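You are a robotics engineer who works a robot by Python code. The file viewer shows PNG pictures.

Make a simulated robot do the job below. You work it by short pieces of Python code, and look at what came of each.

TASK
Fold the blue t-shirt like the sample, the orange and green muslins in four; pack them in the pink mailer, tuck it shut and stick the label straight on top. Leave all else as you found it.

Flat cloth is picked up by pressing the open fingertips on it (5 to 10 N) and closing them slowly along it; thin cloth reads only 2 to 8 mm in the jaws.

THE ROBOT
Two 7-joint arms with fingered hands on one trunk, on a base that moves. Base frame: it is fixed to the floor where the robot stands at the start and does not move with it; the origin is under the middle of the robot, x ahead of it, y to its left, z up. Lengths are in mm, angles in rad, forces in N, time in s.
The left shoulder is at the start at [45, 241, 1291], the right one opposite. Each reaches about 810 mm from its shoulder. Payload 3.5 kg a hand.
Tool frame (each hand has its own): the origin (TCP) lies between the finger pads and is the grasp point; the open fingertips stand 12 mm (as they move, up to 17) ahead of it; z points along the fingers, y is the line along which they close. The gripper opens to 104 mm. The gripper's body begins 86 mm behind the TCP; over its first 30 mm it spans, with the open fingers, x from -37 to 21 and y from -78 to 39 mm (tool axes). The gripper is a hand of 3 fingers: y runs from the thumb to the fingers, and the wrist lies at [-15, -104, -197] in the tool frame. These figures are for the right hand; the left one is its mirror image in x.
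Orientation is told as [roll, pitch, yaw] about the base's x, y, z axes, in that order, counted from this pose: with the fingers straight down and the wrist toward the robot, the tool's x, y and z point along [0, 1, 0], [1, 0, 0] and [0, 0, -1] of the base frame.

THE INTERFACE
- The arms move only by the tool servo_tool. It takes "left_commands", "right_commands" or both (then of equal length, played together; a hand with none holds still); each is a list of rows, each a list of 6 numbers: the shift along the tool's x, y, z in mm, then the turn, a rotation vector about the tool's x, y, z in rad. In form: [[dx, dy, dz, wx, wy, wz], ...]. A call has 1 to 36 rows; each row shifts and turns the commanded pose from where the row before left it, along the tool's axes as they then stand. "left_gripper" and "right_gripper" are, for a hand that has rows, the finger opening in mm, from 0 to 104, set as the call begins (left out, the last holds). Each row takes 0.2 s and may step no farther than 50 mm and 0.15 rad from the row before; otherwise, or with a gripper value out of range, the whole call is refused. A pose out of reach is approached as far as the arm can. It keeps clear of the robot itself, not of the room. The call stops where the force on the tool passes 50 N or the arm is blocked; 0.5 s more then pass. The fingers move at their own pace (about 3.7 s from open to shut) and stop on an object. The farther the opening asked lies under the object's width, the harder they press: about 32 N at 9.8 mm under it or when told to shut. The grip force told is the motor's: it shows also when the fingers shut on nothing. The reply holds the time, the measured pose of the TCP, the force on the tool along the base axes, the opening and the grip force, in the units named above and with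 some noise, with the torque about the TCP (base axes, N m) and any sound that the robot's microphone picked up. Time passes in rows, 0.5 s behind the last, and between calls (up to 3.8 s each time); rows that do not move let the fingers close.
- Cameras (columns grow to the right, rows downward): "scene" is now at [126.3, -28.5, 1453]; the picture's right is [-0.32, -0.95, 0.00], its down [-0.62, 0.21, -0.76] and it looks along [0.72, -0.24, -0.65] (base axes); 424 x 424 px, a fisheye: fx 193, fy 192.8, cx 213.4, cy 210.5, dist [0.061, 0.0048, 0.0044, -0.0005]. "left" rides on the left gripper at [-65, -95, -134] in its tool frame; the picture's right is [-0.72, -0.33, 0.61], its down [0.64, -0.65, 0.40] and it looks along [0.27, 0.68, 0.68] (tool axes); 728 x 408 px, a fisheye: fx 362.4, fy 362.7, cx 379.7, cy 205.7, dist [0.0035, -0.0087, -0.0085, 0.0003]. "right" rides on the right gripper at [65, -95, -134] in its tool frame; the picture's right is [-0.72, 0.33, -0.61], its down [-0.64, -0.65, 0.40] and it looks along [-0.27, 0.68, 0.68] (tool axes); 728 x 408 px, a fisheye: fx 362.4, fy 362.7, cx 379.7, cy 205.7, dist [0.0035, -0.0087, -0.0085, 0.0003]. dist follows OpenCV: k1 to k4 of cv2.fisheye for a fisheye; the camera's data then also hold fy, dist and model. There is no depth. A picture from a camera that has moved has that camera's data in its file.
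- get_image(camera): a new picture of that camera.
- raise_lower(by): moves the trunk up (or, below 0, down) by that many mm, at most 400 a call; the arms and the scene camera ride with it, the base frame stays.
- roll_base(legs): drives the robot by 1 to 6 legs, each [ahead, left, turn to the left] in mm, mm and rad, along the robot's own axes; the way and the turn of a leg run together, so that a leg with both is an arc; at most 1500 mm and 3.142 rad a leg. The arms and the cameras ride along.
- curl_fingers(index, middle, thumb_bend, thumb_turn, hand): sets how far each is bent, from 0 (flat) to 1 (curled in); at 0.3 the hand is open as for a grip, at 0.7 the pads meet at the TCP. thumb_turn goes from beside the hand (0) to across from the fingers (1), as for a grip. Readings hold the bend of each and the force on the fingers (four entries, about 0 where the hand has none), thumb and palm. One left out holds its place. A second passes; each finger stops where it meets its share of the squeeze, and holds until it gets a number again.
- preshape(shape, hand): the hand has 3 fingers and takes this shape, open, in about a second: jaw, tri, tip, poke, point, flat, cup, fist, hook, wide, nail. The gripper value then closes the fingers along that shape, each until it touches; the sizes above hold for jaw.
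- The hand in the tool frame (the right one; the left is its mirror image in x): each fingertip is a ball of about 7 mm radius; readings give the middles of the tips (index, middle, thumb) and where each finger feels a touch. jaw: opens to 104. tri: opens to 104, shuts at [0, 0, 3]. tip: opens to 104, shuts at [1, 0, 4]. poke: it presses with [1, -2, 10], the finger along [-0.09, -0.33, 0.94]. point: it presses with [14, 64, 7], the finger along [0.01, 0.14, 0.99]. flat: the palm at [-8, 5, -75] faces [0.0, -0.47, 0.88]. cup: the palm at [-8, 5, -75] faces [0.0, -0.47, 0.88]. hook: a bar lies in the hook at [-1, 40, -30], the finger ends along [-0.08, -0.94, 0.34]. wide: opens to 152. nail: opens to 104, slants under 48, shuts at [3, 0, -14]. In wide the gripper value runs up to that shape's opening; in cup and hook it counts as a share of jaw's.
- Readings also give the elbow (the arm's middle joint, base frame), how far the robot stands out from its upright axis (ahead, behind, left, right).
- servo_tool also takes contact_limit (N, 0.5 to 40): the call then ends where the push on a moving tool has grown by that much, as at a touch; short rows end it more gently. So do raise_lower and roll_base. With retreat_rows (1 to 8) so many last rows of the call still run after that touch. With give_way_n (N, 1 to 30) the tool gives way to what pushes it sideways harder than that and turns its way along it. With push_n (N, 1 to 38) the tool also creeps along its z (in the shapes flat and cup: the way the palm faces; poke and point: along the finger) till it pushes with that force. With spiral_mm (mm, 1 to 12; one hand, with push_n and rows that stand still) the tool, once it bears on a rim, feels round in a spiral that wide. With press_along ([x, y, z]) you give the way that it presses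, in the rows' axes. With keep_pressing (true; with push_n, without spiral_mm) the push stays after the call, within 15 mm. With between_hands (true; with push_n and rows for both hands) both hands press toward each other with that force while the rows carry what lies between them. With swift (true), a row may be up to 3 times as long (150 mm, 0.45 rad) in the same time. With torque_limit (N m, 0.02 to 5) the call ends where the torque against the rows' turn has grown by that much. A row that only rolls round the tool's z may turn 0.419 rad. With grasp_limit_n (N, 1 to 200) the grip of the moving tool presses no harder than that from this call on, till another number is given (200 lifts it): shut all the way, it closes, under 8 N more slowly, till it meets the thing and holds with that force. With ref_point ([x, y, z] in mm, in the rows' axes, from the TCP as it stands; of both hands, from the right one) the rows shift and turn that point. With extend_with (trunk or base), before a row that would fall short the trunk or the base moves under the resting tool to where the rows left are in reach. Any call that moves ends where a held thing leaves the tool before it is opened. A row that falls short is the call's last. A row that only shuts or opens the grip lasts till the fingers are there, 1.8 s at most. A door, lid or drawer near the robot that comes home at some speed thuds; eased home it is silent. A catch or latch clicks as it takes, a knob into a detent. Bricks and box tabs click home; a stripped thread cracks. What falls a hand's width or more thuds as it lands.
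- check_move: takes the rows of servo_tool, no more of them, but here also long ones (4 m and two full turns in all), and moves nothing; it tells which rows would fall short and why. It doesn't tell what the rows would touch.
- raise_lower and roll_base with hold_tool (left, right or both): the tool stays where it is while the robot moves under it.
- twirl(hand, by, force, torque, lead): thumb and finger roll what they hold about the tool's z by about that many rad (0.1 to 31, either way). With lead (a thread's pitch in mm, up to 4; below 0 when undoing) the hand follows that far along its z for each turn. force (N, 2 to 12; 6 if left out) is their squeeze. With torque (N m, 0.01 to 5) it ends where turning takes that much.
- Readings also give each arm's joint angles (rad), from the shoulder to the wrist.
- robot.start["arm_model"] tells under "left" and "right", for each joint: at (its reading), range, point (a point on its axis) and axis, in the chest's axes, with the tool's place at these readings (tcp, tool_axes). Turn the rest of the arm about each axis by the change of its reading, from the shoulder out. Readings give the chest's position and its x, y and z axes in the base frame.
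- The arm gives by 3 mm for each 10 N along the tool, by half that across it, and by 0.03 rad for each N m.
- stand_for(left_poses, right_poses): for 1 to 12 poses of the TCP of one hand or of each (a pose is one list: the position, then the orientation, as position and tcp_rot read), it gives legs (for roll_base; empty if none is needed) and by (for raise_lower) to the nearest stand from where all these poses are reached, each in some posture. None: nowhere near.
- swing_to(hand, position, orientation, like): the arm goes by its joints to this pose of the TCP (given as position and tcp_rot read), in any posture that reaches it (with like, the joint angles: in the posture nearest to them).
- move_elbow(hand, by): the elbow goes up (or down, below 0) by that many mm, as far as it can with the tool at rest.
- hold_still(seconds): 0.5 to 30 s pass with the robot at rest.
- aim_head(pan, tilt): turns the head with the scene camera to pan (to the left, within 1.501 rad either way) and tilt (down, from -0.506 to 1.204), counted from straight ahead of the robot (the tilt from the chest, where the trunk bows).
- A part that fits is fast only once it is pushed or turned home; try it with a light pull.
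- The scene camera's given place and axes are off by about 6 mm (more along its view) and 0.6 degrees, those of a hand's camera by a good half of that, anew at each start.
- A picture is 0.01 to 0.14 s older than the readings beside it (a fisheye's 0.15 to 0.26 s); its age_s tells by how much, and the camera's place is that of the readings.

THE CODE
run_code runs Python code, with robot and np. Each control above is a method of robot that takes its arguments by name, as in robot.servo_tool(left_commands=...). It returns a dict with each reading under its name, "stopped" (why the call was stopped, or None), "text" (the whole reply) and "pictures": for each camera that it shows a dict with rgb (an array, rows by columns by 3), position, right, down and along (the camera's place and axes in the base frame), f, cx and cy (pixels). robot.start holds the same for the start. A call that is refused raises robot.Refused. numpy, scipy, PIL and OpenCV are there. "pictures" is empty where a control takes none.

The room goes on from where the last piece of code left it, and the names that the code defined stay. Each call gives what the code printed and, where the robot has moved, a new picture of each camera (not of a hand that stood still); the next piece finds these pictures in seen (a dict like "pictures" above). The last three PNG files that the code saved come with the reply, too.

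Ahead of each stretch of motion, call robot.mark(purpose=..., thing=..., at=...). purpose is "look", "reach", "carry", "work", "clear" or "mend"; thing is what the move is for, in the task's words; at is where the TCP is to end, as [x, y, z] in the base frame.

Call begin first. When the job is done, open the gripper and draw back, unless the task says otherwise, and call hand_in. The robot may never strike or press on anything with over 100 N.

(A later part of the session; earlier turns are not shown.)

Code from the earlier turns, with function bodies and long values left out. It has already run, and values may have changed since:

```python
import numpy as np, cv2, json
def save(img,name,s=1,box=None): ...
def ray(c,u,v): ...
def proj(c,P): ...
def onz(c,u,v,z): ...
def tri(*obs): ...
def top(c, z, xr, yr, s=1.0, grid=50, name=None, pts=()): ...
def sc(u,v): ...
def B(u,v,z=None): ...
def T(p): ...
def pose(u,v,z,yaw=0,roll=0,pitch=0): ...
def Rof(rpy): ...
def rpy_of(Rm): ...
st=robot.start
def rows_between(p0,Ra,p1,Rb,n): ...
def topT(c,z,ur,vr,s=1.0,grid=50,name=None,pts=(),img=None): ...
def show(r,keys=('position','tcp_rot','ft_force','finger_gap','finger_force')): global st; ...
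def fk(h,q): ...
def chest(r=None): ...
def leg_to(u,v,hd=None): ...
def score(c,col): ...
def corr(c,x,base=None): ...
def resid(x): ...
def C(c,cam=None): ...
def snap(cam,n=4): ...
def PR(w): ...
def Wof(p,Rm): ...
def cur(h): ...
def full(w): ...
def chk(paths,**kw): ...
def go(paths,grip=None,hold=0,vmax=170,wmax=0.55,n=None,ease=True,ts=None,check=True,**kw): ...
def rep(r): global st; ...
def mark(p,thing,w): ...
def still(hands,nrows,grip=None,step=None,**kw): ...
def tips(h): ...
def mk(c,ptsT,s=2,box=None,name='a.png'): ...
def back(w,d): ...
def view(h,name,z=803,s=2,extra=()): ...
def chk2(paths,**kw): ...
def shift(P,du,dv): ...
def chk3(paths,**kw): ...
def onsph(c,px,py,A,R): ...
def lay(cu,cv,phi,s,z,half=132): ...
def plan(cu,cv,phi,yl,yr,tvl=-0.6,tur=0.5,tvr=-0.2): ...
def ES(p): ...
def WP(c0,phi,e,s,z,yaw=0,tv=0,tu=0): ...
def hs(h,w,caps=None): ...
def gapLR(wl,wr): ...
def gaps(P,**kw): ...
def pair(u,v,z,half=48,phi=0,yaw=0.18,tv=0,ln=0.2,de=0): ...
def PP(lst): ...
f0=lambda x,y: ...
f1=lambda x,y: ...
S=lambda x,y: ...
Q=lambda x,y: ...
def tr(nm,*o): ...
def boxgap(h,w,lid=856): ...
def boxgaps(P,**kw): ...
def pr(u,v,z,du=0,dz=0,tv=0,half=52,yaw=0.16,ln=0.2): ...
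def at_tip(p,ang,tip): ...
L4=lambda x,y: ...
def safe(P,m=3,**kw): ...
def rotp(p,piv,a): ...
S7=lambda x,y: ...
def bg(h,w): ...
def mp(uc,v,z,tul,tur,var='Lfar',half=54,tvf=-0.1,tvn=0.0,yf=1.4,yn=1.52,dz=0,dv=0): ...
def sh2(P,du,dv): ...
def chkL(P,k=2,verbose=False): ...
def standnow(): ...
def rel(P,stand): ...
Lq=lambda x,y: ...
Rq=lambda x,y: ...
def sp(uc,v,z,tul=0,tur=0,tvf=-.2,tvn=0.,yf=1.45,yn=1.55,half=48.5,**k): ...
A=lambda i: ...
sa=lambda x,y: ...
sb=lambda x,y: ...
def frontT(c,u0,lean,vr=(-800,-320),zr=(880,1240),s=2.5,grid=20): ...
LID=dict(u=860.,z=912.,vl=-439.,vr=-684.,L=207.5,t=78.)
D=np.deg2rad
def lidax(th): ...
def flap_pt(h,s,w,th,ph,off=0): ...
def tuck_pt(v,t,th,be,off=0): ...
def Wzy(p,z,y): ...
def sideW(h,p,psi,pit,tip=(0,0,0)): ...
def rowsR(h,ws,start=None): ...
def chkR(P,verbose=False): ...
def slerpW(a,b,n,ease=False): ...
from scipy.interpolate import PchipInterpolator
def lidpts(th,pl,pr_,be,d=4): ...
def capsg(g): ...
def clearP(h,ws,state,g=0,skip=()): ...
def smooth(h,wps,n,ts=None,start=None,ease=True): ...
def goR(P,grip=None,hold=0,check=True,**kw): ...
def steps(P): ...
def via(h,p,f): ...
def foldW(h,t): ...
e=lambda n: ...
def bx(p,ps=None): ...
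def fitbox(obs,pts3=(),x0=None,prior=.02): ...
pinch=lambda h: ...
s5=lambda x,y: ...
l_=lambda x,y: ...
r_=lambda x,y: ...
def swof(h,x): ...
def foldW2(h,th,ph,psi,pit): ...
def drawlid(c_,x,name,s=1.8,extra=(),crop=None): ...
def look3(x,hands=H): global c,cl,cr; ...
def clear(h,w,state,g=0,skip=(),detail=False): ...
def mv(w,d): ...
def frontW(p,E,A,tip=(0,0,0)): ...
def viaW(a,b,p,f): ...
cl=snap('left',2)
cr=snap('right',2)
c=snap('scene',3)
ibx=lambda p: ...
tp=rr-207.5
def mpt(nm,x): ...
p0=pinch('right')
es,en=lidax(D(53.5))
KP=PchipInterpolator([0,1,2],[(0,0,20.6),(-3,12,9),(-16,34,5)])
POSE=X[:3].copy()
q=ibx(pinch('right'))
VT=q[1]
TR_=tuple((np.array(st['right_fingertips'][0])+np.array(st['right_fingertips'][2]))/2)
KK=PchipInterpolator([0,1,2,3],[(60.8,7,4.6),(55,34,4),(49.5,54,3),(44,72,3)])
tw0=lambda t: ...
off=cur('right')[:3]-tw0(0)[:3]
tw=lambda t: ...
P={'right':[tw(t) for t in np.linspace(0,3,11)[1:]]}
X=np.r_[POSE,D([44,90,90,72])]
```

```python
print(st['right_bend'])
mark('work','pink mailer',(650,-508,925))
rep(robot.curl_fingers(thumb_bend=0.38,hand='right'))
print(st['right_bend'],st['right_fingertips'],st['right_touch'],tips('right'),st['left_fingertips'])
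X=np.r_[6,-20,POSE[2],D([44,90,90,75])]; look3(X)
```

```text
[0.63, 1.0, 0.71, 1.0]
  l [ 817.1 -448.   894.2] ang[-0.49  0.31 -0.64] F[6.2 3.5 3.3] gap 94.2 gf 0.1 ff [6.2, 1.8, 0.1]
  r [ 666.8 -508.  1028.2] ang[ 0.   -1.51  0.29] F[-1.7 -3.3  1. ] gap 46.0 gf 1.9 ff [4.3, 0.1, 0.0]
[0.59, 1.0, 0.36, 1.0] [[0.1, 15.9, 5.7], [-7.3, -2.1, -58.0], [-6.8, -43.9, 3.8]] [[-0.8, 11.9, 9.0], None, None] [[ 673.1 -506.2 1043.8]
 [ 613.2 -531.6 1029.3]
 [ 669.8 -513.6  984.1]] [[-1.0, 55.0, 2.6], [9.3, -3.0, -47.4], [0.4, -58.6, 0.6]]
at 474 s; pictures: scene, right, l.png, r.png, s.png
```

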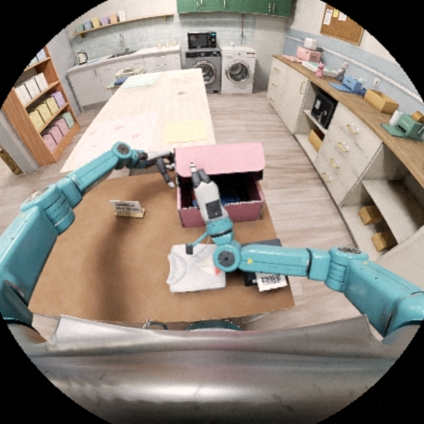

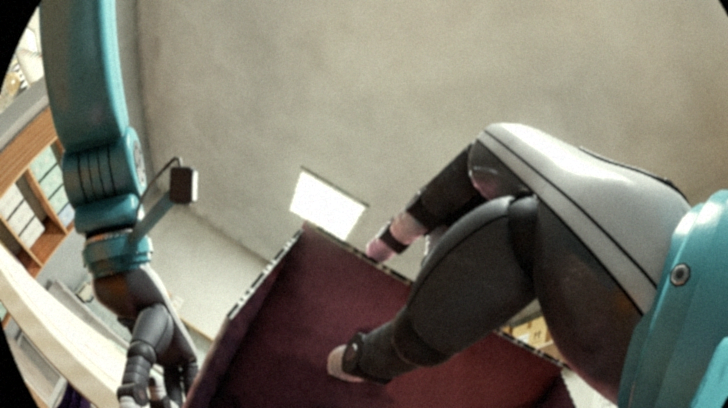

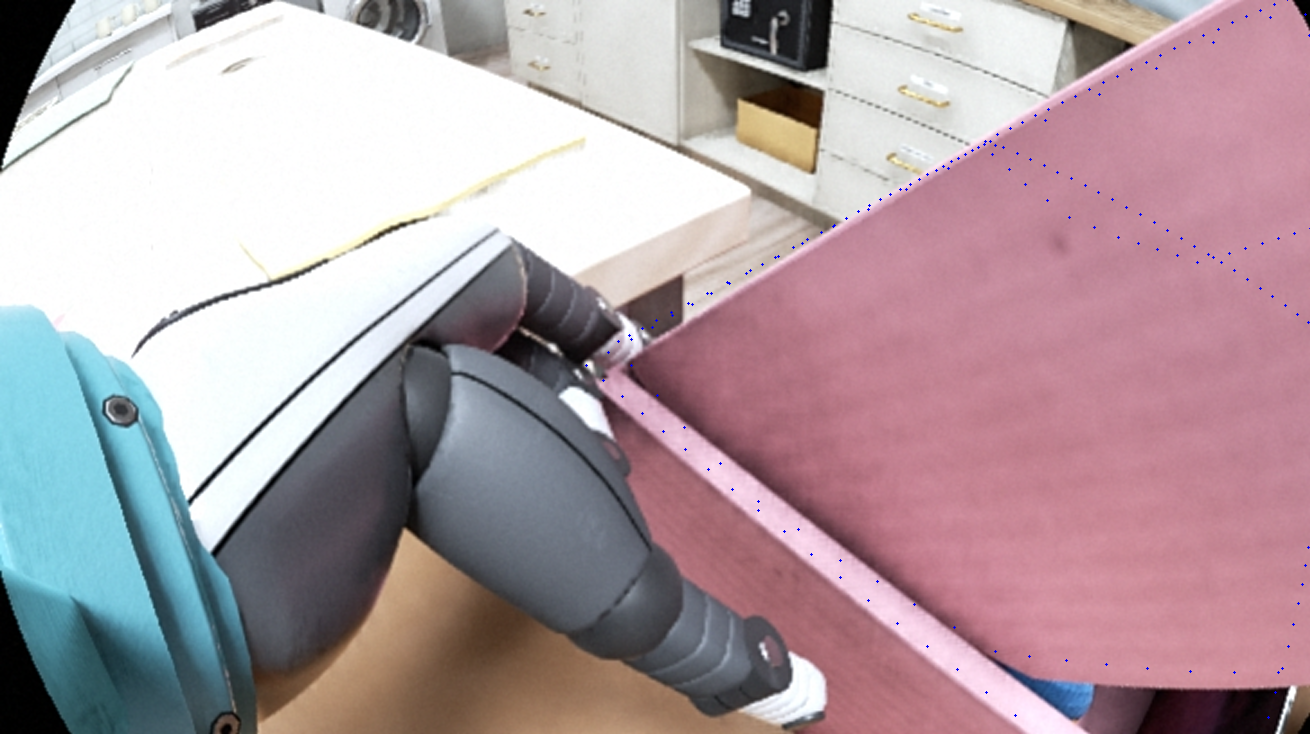

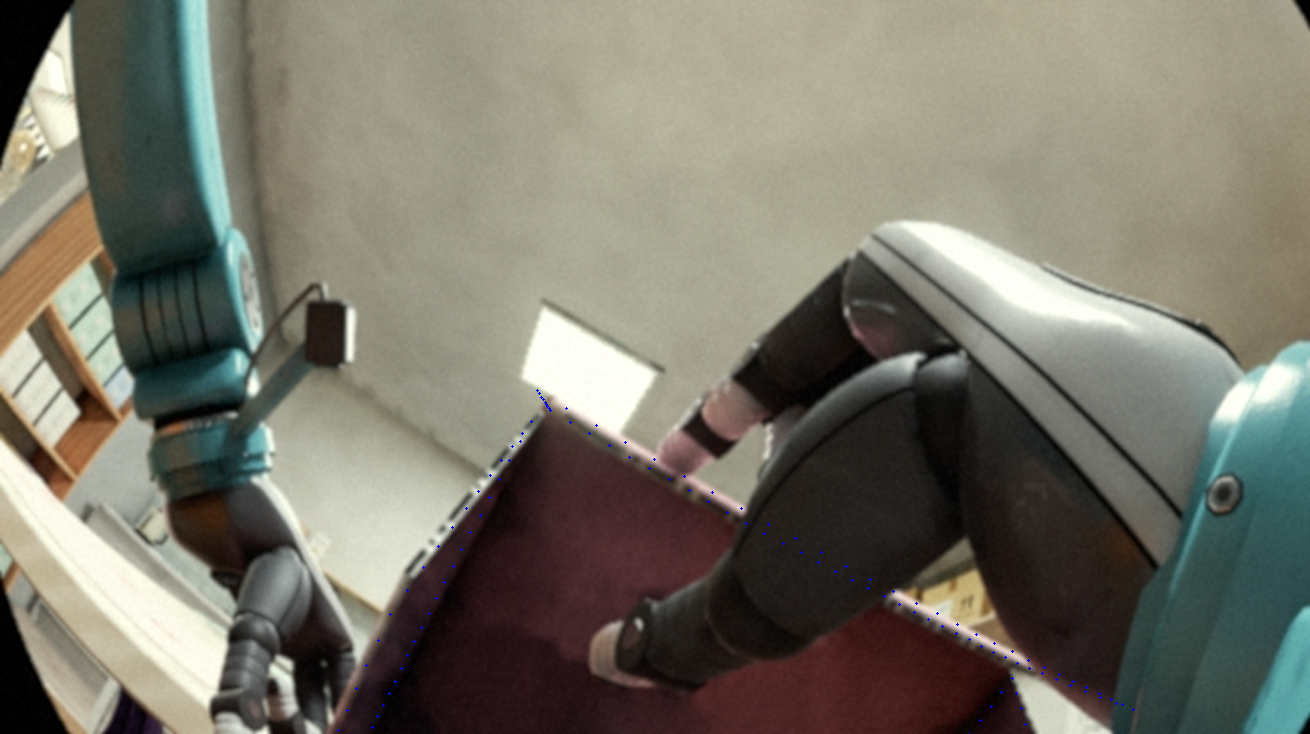

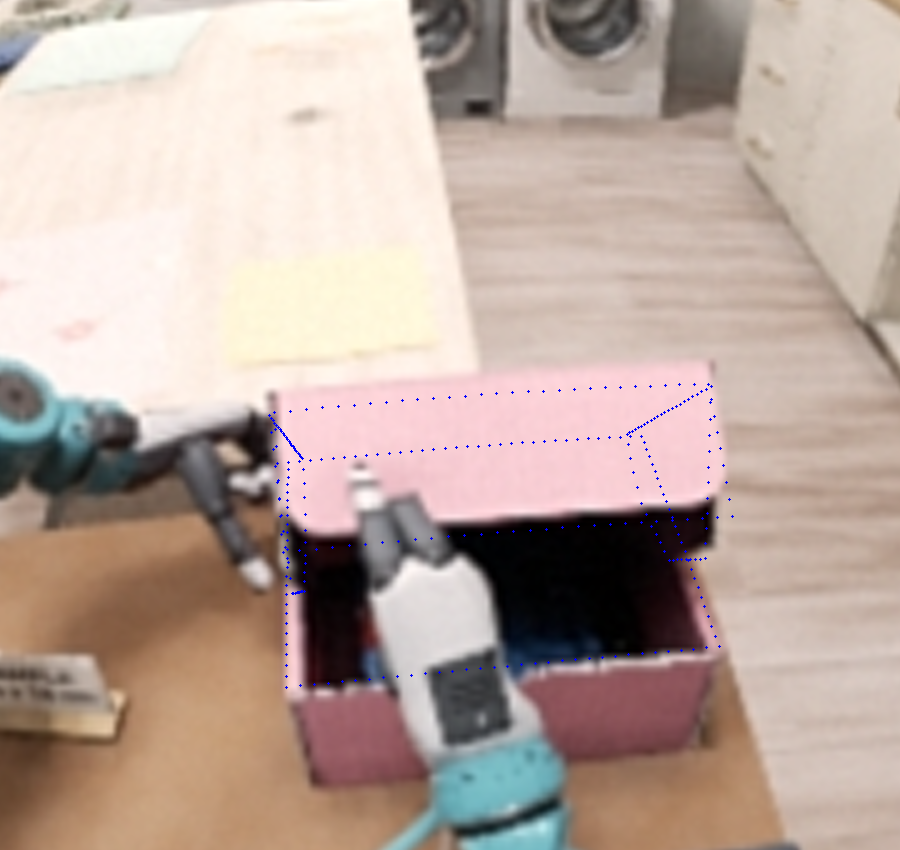

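```python
_m1=mpt
def mpt(nm,x):
    if nm=='KM': return bx(tuck_pt(-600,78,x[3],x[6]),x[:3])
    return _m1(nm,x)
X=fitbox([('BL',s5(315,786)),('BR',s5(690,749)),('UL',s5(289,691)),('notch',s5(513,671)),('TL',s5(271,395)),('TR',s5(715,361)),('KL',s5(291,527)),('KR',s5(712,497)),('CL',l_(602,378)),('TL',r_(543,398)),('FL1',r_(405,578)),('TR',r_(1030,668))],[],[3,-20,0.02,*D([40,90,90,80])])
POSE=X[:3].copy()
def on_tuck(p,x):
    q=ibx(p); o=tuck_pt(q[1],0,x[3],x[6]); d=tuck_pt(q[1],1,x[3],x[6])-o; n=tuck_pt(q[1],0,x[3],x[6],1)-o; return (q-o)@d,(q-o)@n,q[1]
print('t,off,v',np.round(on_tuck(tips('right')[0],X),1))
drawlid(cr,X,'r.png'); drawlid(c,X,'s.png',s=5,crop=(600,350,1500,1200))
```

```text
du,dv [  1.2 -21.7] yaw,th,pl,pr,be [ 1.3 41.3 88.3 90.  86.2]
[-0.5  0.7  0.8 -0.1  0.2  0.8 -1.  -0.6 -0.8  1.8  1.4  3.6  2.1  1.5  2.   0.8 -2.  -3.2  3.3 -0.4 -0.5  0.8 -4.1 -6.5]
t,off,v [  53.9   10.9 -482.6]
at 474 s; pictures: r.png, s.png
```

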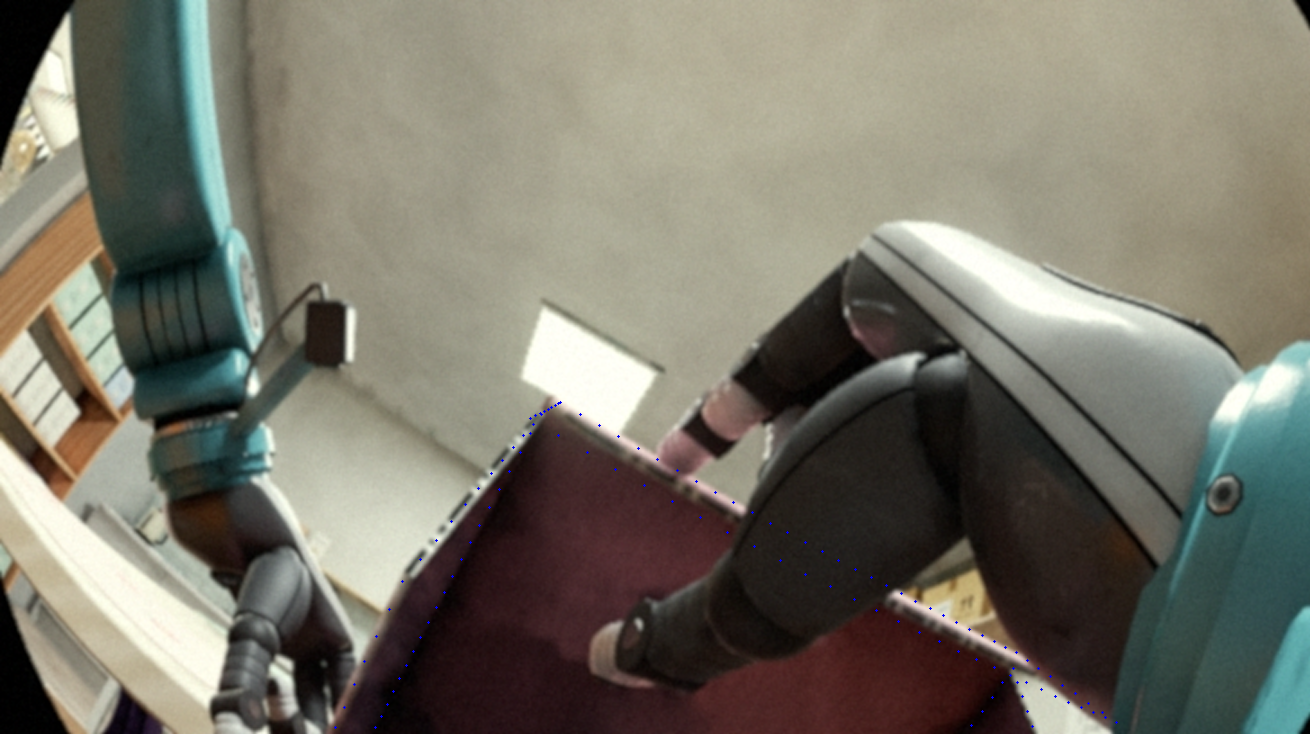

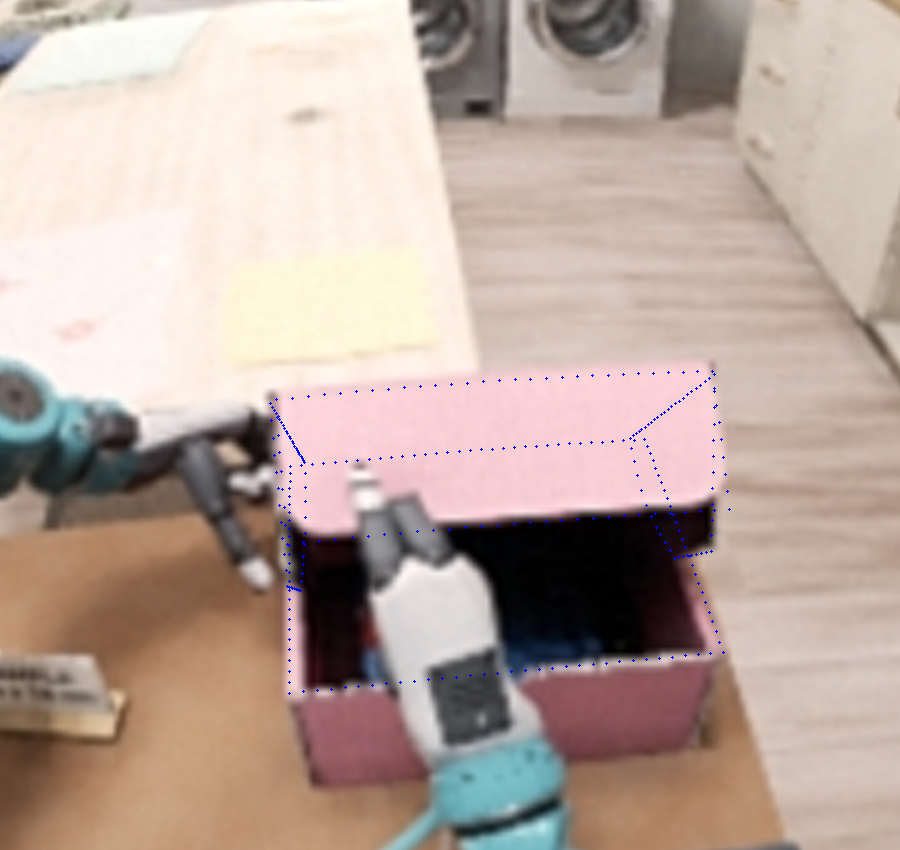

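```python
TI=tuple(st['right_fingertips'][0]); t0,o0,VT=on_tuck(tips('right')[0],X)
KK=PchipInterpolator([0,1,2],[(np.rad2deg(X[3]),np.rad2deg(X[6]),3.6,t0,o0,0),(48,98,17,50,10.5,2),(62,108,33,46,10,3)])
def iw(k): return frontW(bx(tuck_pt(VT,k[3],D(k[0]),D(k[1]),k[4]))+[k[5],0,0],D(k[2]),D(16),TI)
print((iw(KK(0))-cur('right')).round(2))
tt=2*e(12); P={'right':[iw(KK(t)) for t in tt]}; print(steps(P),clearP('right',P['right'],{},0),np.round([w[:3] for w in P['right']]).tolist())
goR(P)
print(st['right_fingertips'],st['right_touch'],tips('right'),st['left_fingertips'],T(st['right_elbow']))
X=np.r_[POSE+[3,0,0],D([62,90,90,108])]; look3(X)
```

```text
[-0.06  0.    0.07 -0.    0.    0.01]
{'right': (np.float64(9.1), np.float64(0.054))} {'front': 28, 'back': 201, 'sides': 50, 'other': 8} [[667.0, -508.0, 1026.0], [666.0, -508.0, 1023.0], [666.0, -508.0, 1019.0], [664.0, -508.0, 1014.0], [663.0, -508.0, 1008.0], [661.0, -508.0, 1002.0], [658.0, -508.0, 994.0], [656.0, -508.0, 986.0], [653.0, -508.0, 977.0], [651.0, -508.0, 969.0], [649.0, -508.0, 961.0], [648.0, -509.0, 955.0]]
  l [ 815.1 -449.2  893.4] ang[-0.5   0.31 -0.64] F[1.9 3.2 4. ] gap 98.0 gf 0.1 ff [1.9, 0.7, 0.0]
  r [ 648.7 -508.8  955.6] ang[ 0.02 -1.    0.3 ] F[-0.7 -1.3  1.5] gap 57.4 gf 1.1 ff [3.1, 0.0, 0.0]
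[[-1.1, 28.4, 7.3], [-7.3, -2.1, -58.0], [-6.8, -43.9, 3.8]] [[-7.2, 32.8, 13.1], None, None] [[ 670.1 -507.2  975.6]
 [ 602.8 -532.8  982.8]
 [ 630.  -514.9  915.6]] [[0.2, 59.9, 2.1], [8.8, -3.5, -47.0], [0.4, -58.6, 0.6]] [ 357.1408 -850.945   978.    ]
at 477 s; pictures: scene, right, l.png, r.png, s.png
```

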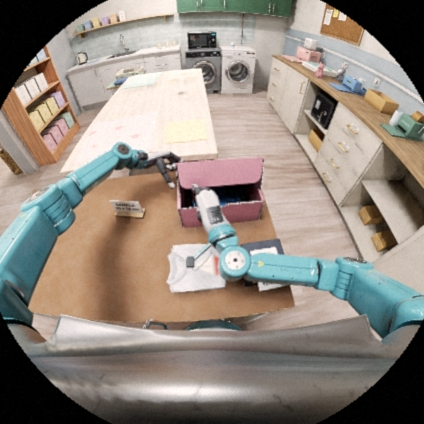

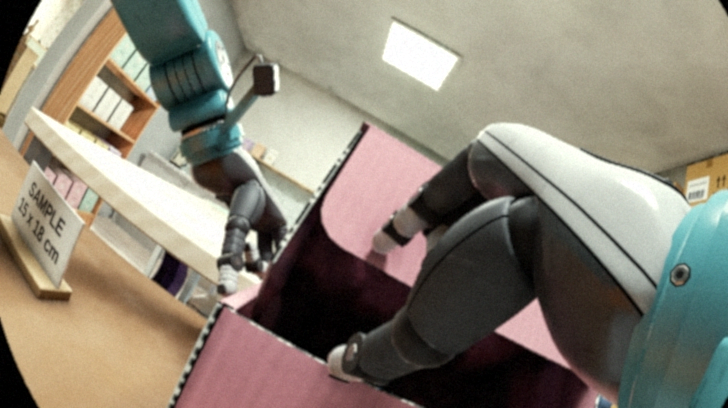

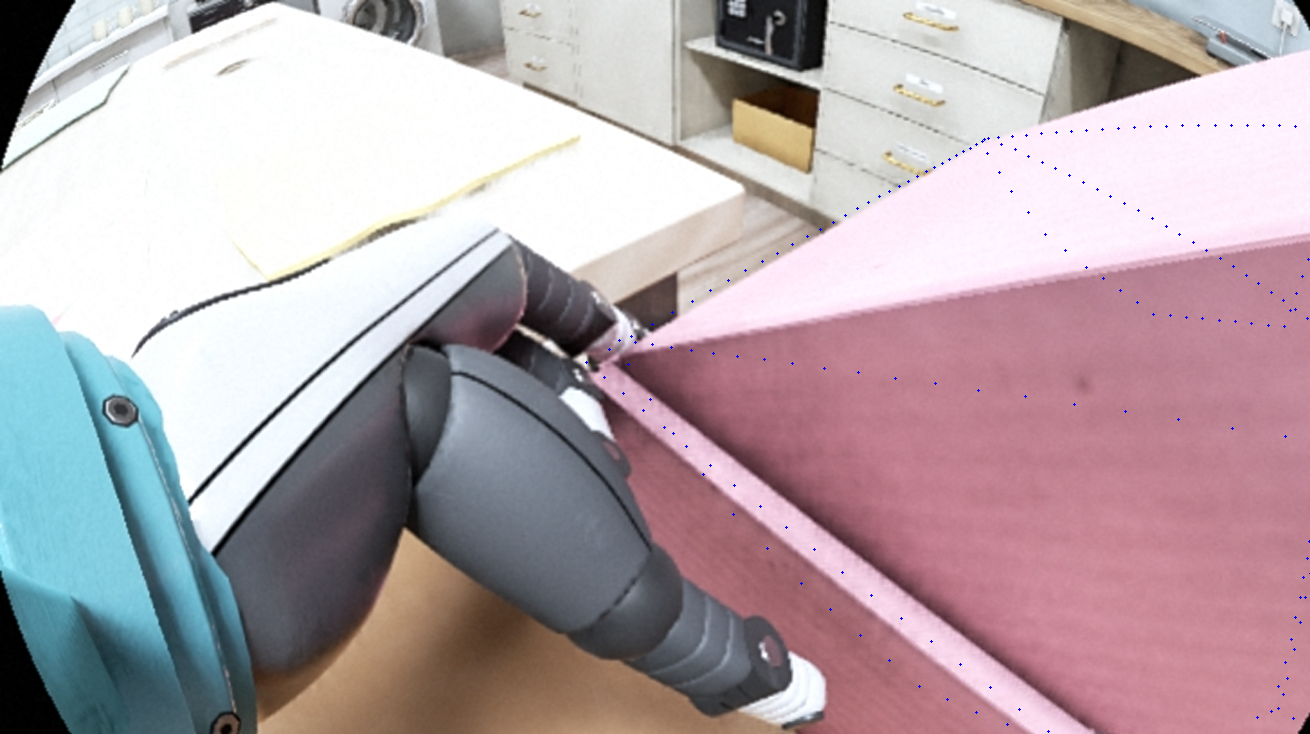

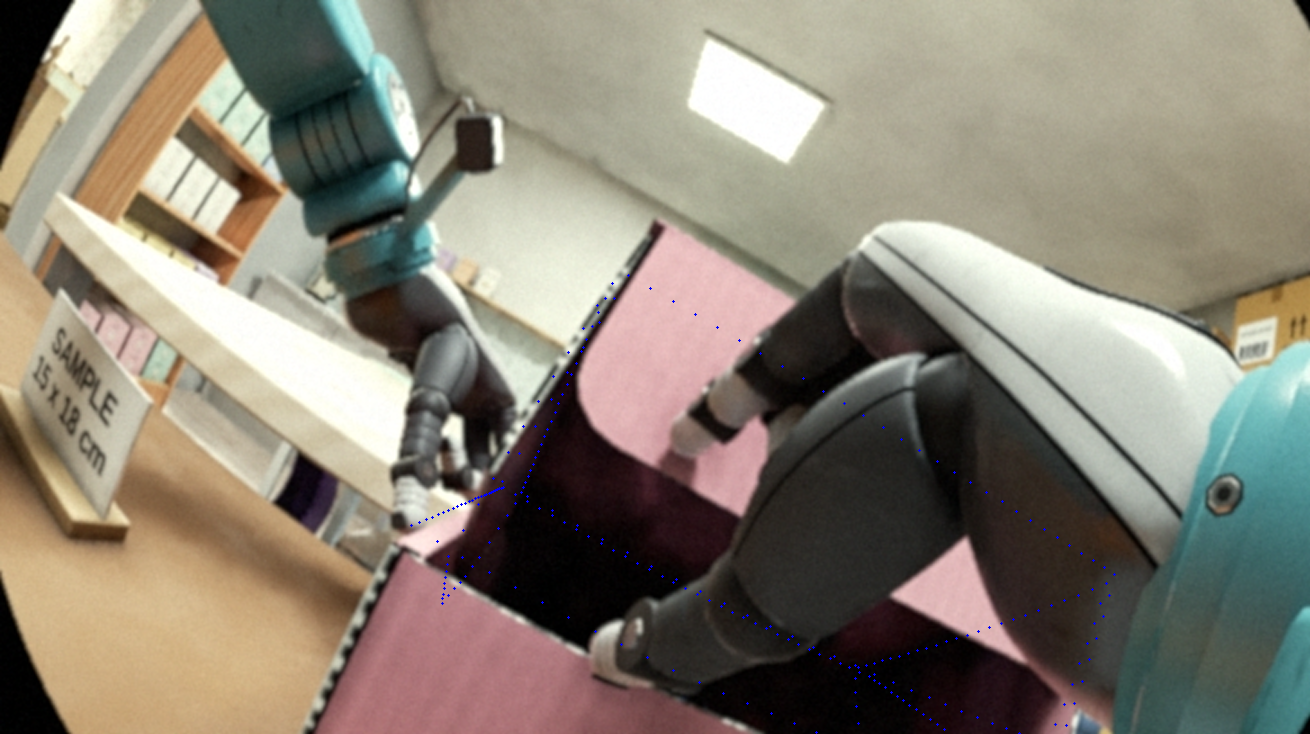

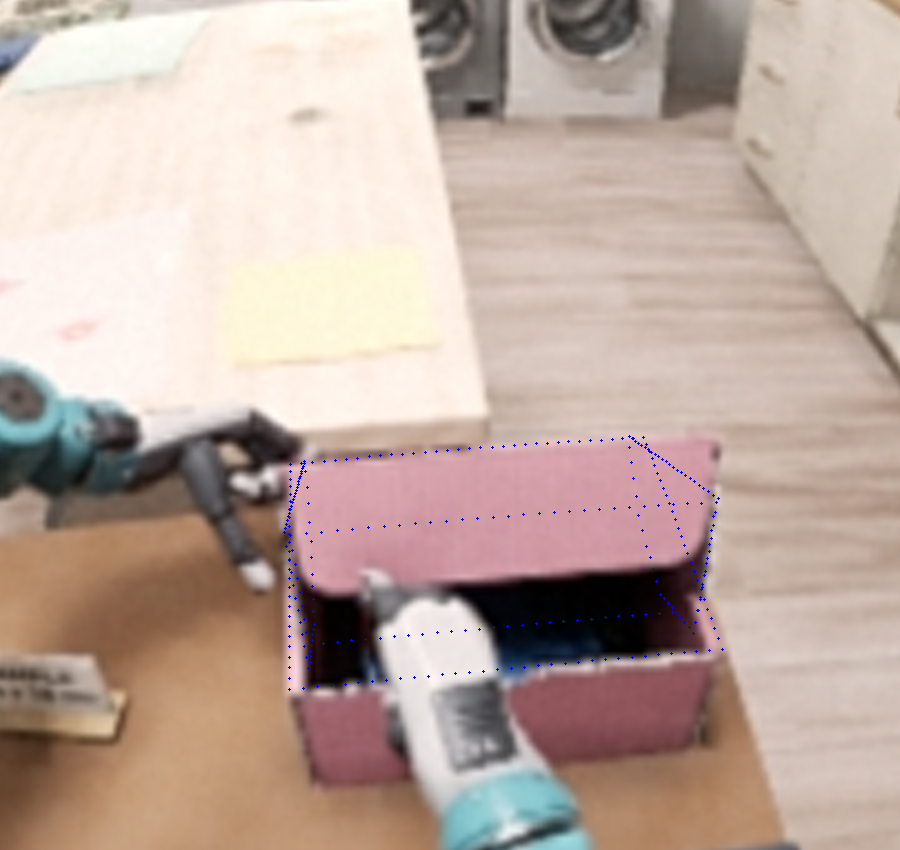

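```python
X=fitbox([('BL',s5(315,786)),('BR',s5(690,749)),('UL',s5(289,691)),('notch',s5(513,671)),('TR',s5(717,441)),('KL',s5(308,581)),('KR',s5(690,555)),('CL',l_(592,370)),('HRo',l_(1003,143)),('TL',r_(657,221)),('KL',r_(590,422)),('UL',r_(395,543))],[],[3,-20,0.02,*D([52,90,90,100])])
POSE=X[:3].copy()
print('t,off,v',np.round(on_tuck(tips('right')[0],X),1), 'tip dist from hinge',np.hypot(*(tuck_pt(0,78,X[3],X[6])-[860,0,912])[[0,2]]))
drawlid(cr,X,'r.png'); drawlid(c,X,'s.png',s=5,crop=(600,350,1500,1200)); print(st['right_bend'])
```

```text
du,dv [ -2.1 -23.6] yaw,th,pl,pr,be [  0.6  53.1  90.   90.  123.6]
[-0.2  1.6  1.7  2.6  0.5  1.7 -0.4  1.1  4.   4.6  1.9 -0.2  0.7 -1.   2.2 -2.5 -4.7 -0.8  0.2 -0.8 -4.2 -5.4  3.9 -4.2]
t,off,v [  61.9   17.5 -482.7] tip dist from hinge 176.65604557251845
[0.48, 1.0, 0.37, 1.0]
at 477 s; pictures: r.png, s.png
```

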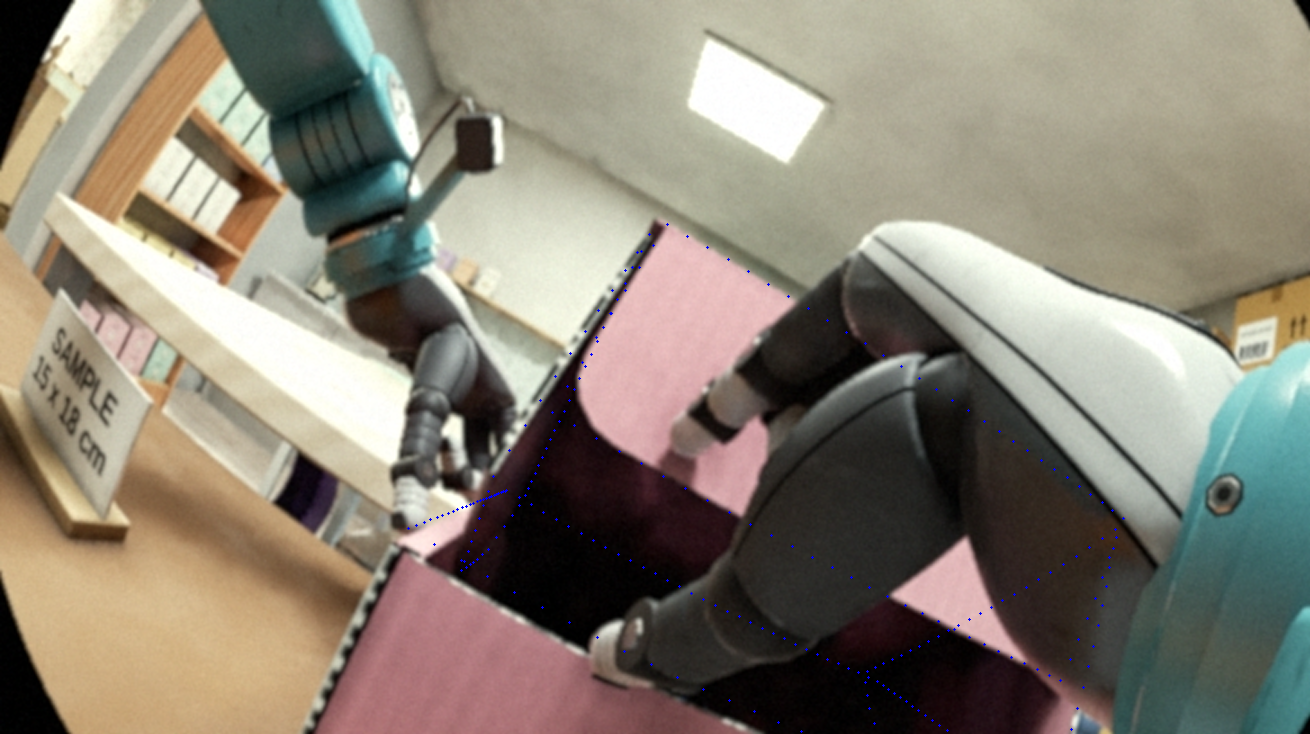

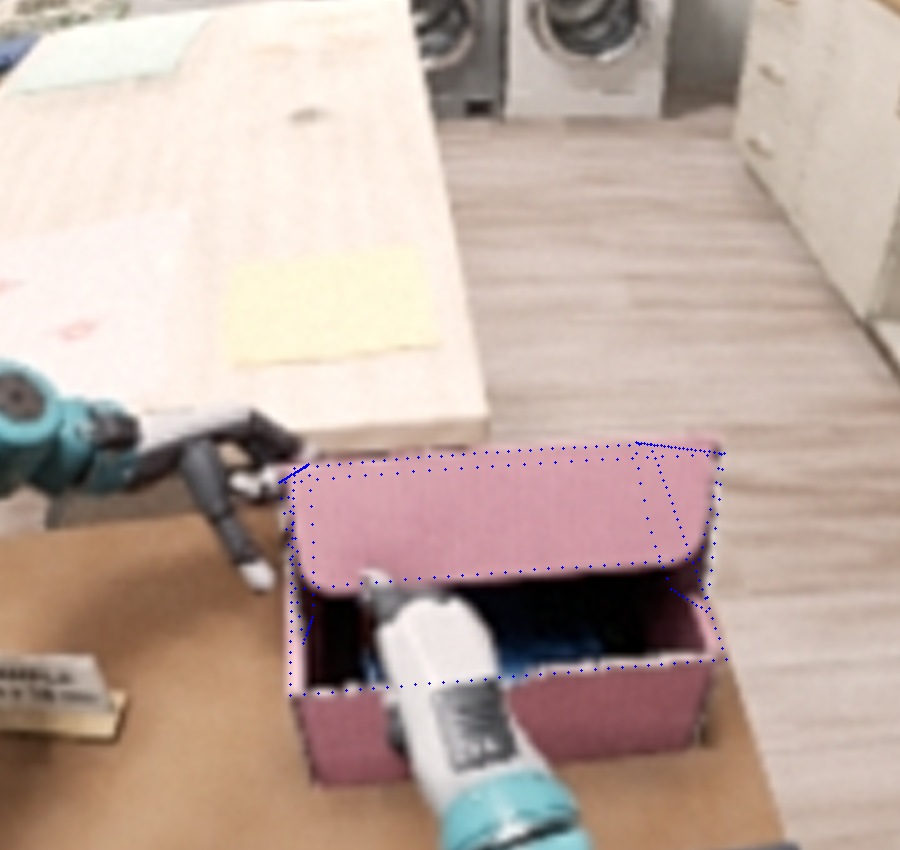

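```python
def lid_pt(s,v,th,off=0):
    es,en=lidax(th); return np.array([LID['u'],v,LID['z']])+s*es-off*en
SL=178; VL=-555
def lidW(th,off=10,s=SL,v=VL): return np.array(at_tip(bx(lid_pt(s,v,D(th),off)),(-1.55+POSE[2],-0.05,0.0),(0.5,-0.5,2.3)))
WL=lidW(46,22)
out=mv(cur('left'),(8,24,22))
PL=[cur('left')]*1+smooth('left',[out,viaW(out,WL,(790,-440,1010),.4),viaW(out,WL,(755,-520,1068),.85),WL],15)
R1=mv(cur('right'),(-10,0,9)); PRr=slerpW(cur('right'),R1,3)+[R1]*13
S3=lidpts(D(52),D(90),D(90),D(110)); S4=lidpts(D(45),D(90),D(90),D(100))
print(clearP('left',PL[2:],S3,100),clearP('left',PL[2:],S4,100)); P={'left':PL,'right':PRr}
print(steps(P),chkR(P),min(gapLR(a,b) for a,b in zip(PL,PRr)),WL.round(1))
```

```text
{'lid': 15, 'fl': 16, 'fr': 72, 'tuck': 39, 'front': 121, 'back': 10, 'sides': 10, 'other': 78} {'lid': 7, 'fl': 15, 'fr': 64, 'tuck': 19, 'front': 121, 'back': 10, 'sides': 10, 'other': 78}
{'left': (np.float64(26.7), np.float64(0.155)), 'right': (np.float64(4.5), np.float64(0.0))} ok 108.43209095703125 [ 744.5 -579.2 1053.7   -1.5   -0.     0. ]
at 477 s; pictures: scene
```

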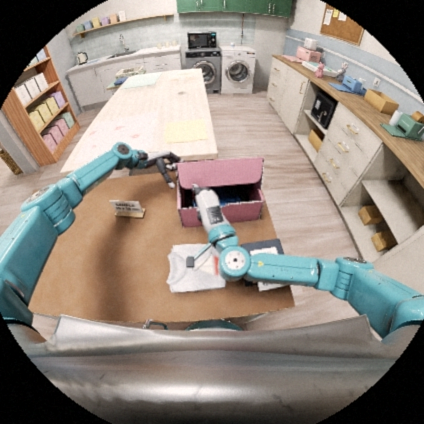

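```python
PL=[cur('left')]*1+smooth('left',[out,viaW(out,WL,(790,-435,1012),.4),viaW(out,WL,(757,-520,1072),.85),WL],18)
PRr=slerpW(cur('right'),R1,3)+[R1]*16; P={'left':PL,'right':PRr}
print(clearP('left',PL[2:],S3,100),clearP('left',PL[2:],S4,100),steps(P))
mark('reach','pink mailer',WL)
goR(P,grip={'right':44})
print(st['right_fingertips'],st['right_touch'],tips('right'),tips('left'))
X=np.r_[POSE,D([50,90,90,108])]; look3(X)
```

```text
{'lid': 11, 'fl': 12, 'fr': 72, 'tuck': 39, 'front': 118, 'back': 8, 'sides': 8, 'other': 77} {'lid': 7, 'fl': 12, 'fr': 64, 'tuck': 19, 'front': 118, 'back': 8, 'sides': 8, 'other': 77} {'left': (np.float64(22.6), np.float64(0.131)), 'right': (np.float64(4.5), np.float64(0.0))}
  l [ 744.2 -579.6 1053.2] ang[-1.54 -0.05 -0.  ] F[-0.6  0.7  0.5] gap 94.2 gf 0.0 ff [0.0, 0.1, 0.0]
  r [ 640.4 -509.   964.1] ang[ 0.02 -0.99  0.3 ] F[ 0.8 -0.7  0.7] gap 43.7 gf 0.0 ff [1.6, 0.0, 0.0]
[[0.3, 29.0, 3.7], [-9.0, -2.8, -47.3], [-0.1, -30.5, 3.0]] [[-5.3, 30.3, 11.1], None, None] [[ 659.  -507.2  986.5]
 [ 603.3 -531.6  985.2]
 [ 626.2 -508.7  936.9]] [[ 745.9 -633.2 1049.2]
 [ 750.5 -575.8 1100.6]
 [ 743.1 -521.  1052.5]]
at 483 s; pictures: scene, right, left, l.png, r.png, s.png
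```

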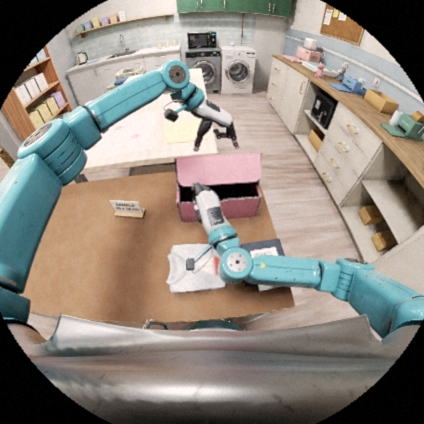

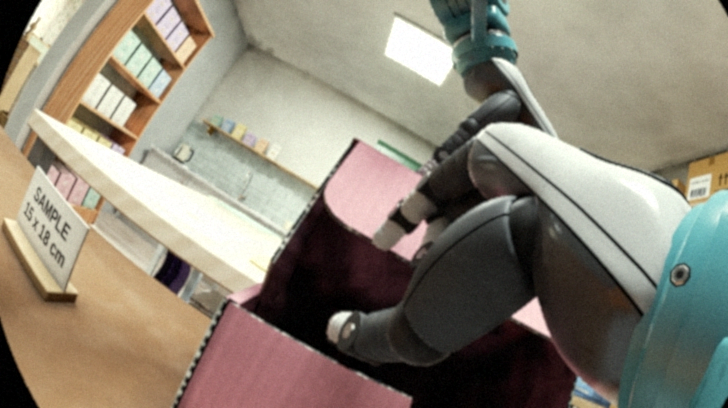

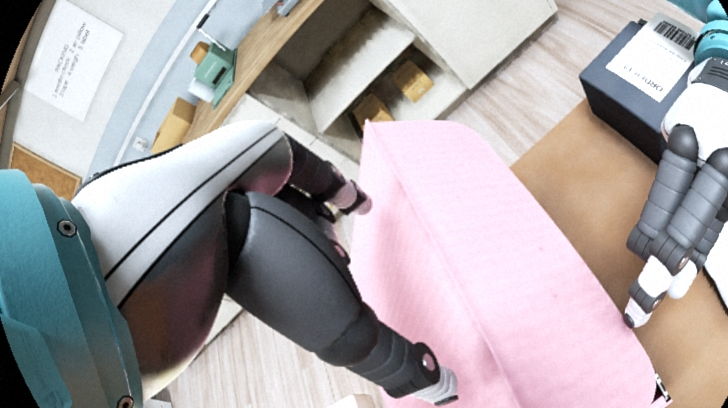

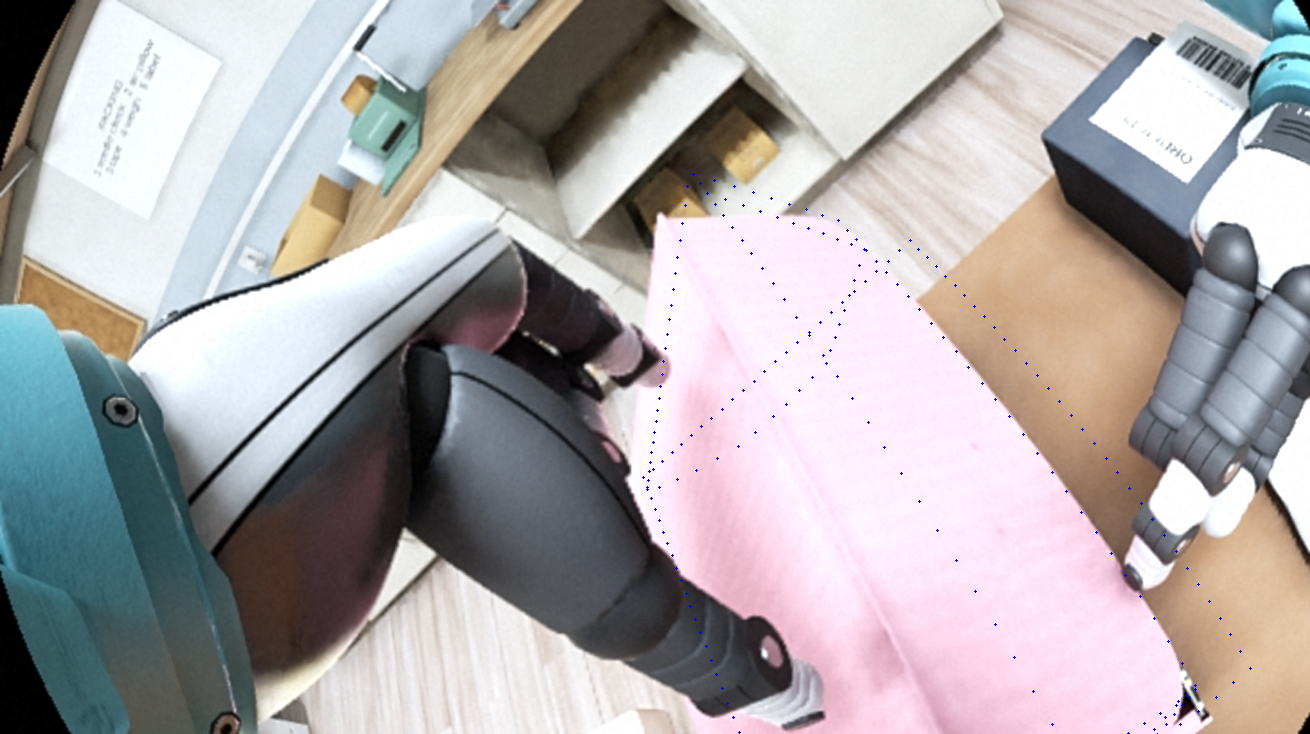

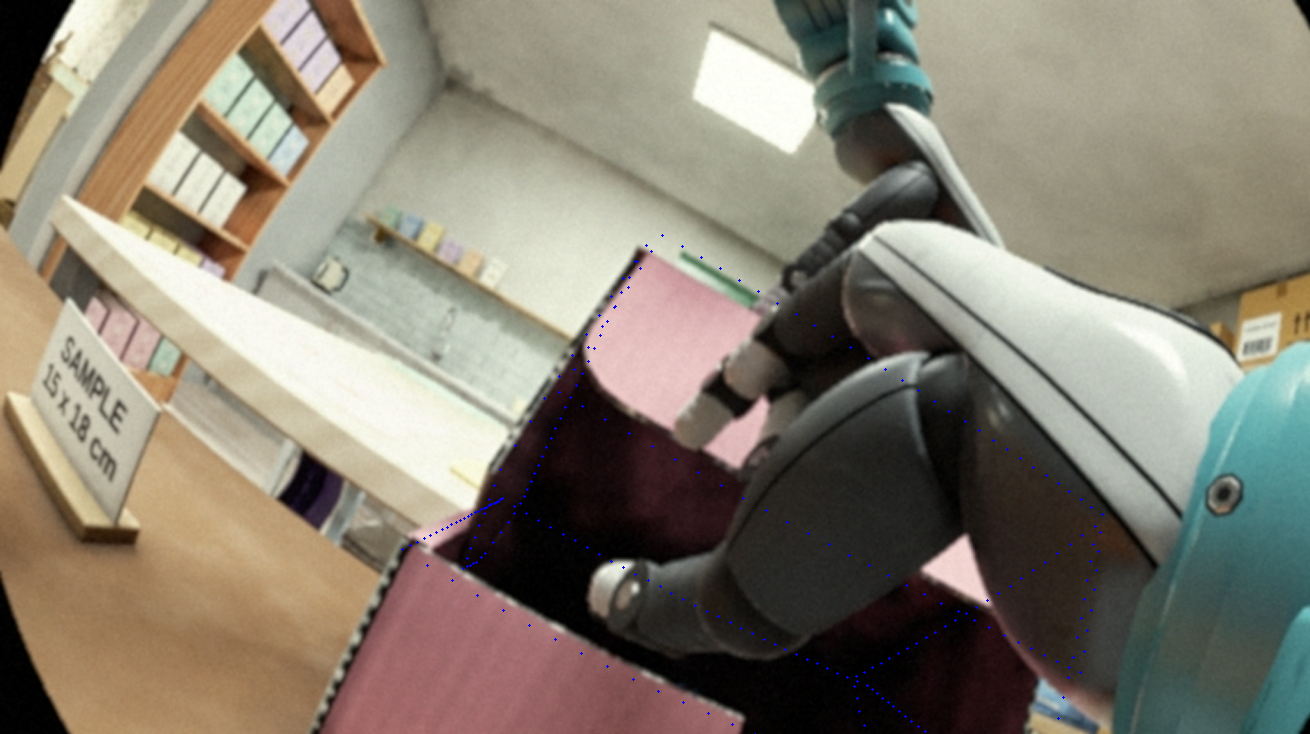

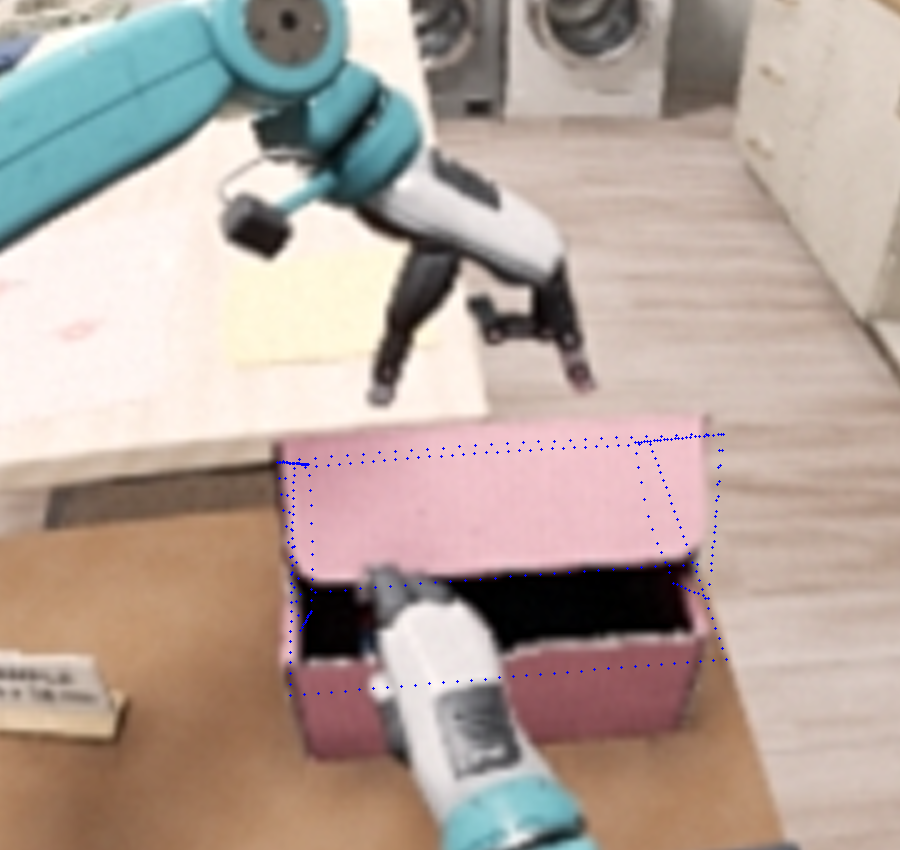

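```python
X=fitbox([('BL',s5(309,759)),('BR',s5(677,729)),('UL',s5(283,661)),('UR',s5(705,630)),('TL',s5(277,440)),('TR',s5(706,414)),('KL',s5(305,573)),('KR',s5(688,548)),('TR',l_(661,216)),('TL',r_(641,248)),('KL',r_(592,378)),('UL',r_(408,538))],[],[20,-20,0.02,*D([50,90,90,95])])
POSE=X[:3].copy()
print('t,off,v',np.round(on_tuck(tips('right')[0],X),1), 'tip dist from hinge',np.hypot(*(tuck_pt(0,78,X[3],X[6])-[860,0,912])[[0,2]]))
drawlid(cr,X,'r.png'); drawlid(cl,X,'l.png'); drawlid(c,X,'s.png',s=5,crop=(600,350,1500,1200))
```

```text
du,dv [ 22.2 -19.9] yaw,th,pl,pr,be [ 0.5 51.2 90.  90.  93.9]
[-0.1  0.7  1.9 -0.5  0.6  1.3  2.3  0.1 -1.8  0.8  1.5  0.6 -0.8 -1.3  2.4 -2.5  0.2 -0.1 -1.6  0.9 -3.3 -1.5  2.2 -1.7]
t,off,v [  80.2   18.1 -486.2] tip dist from hinge 216.68038469792168
at 483 s; pictures: r.png, l.png, s.png
```

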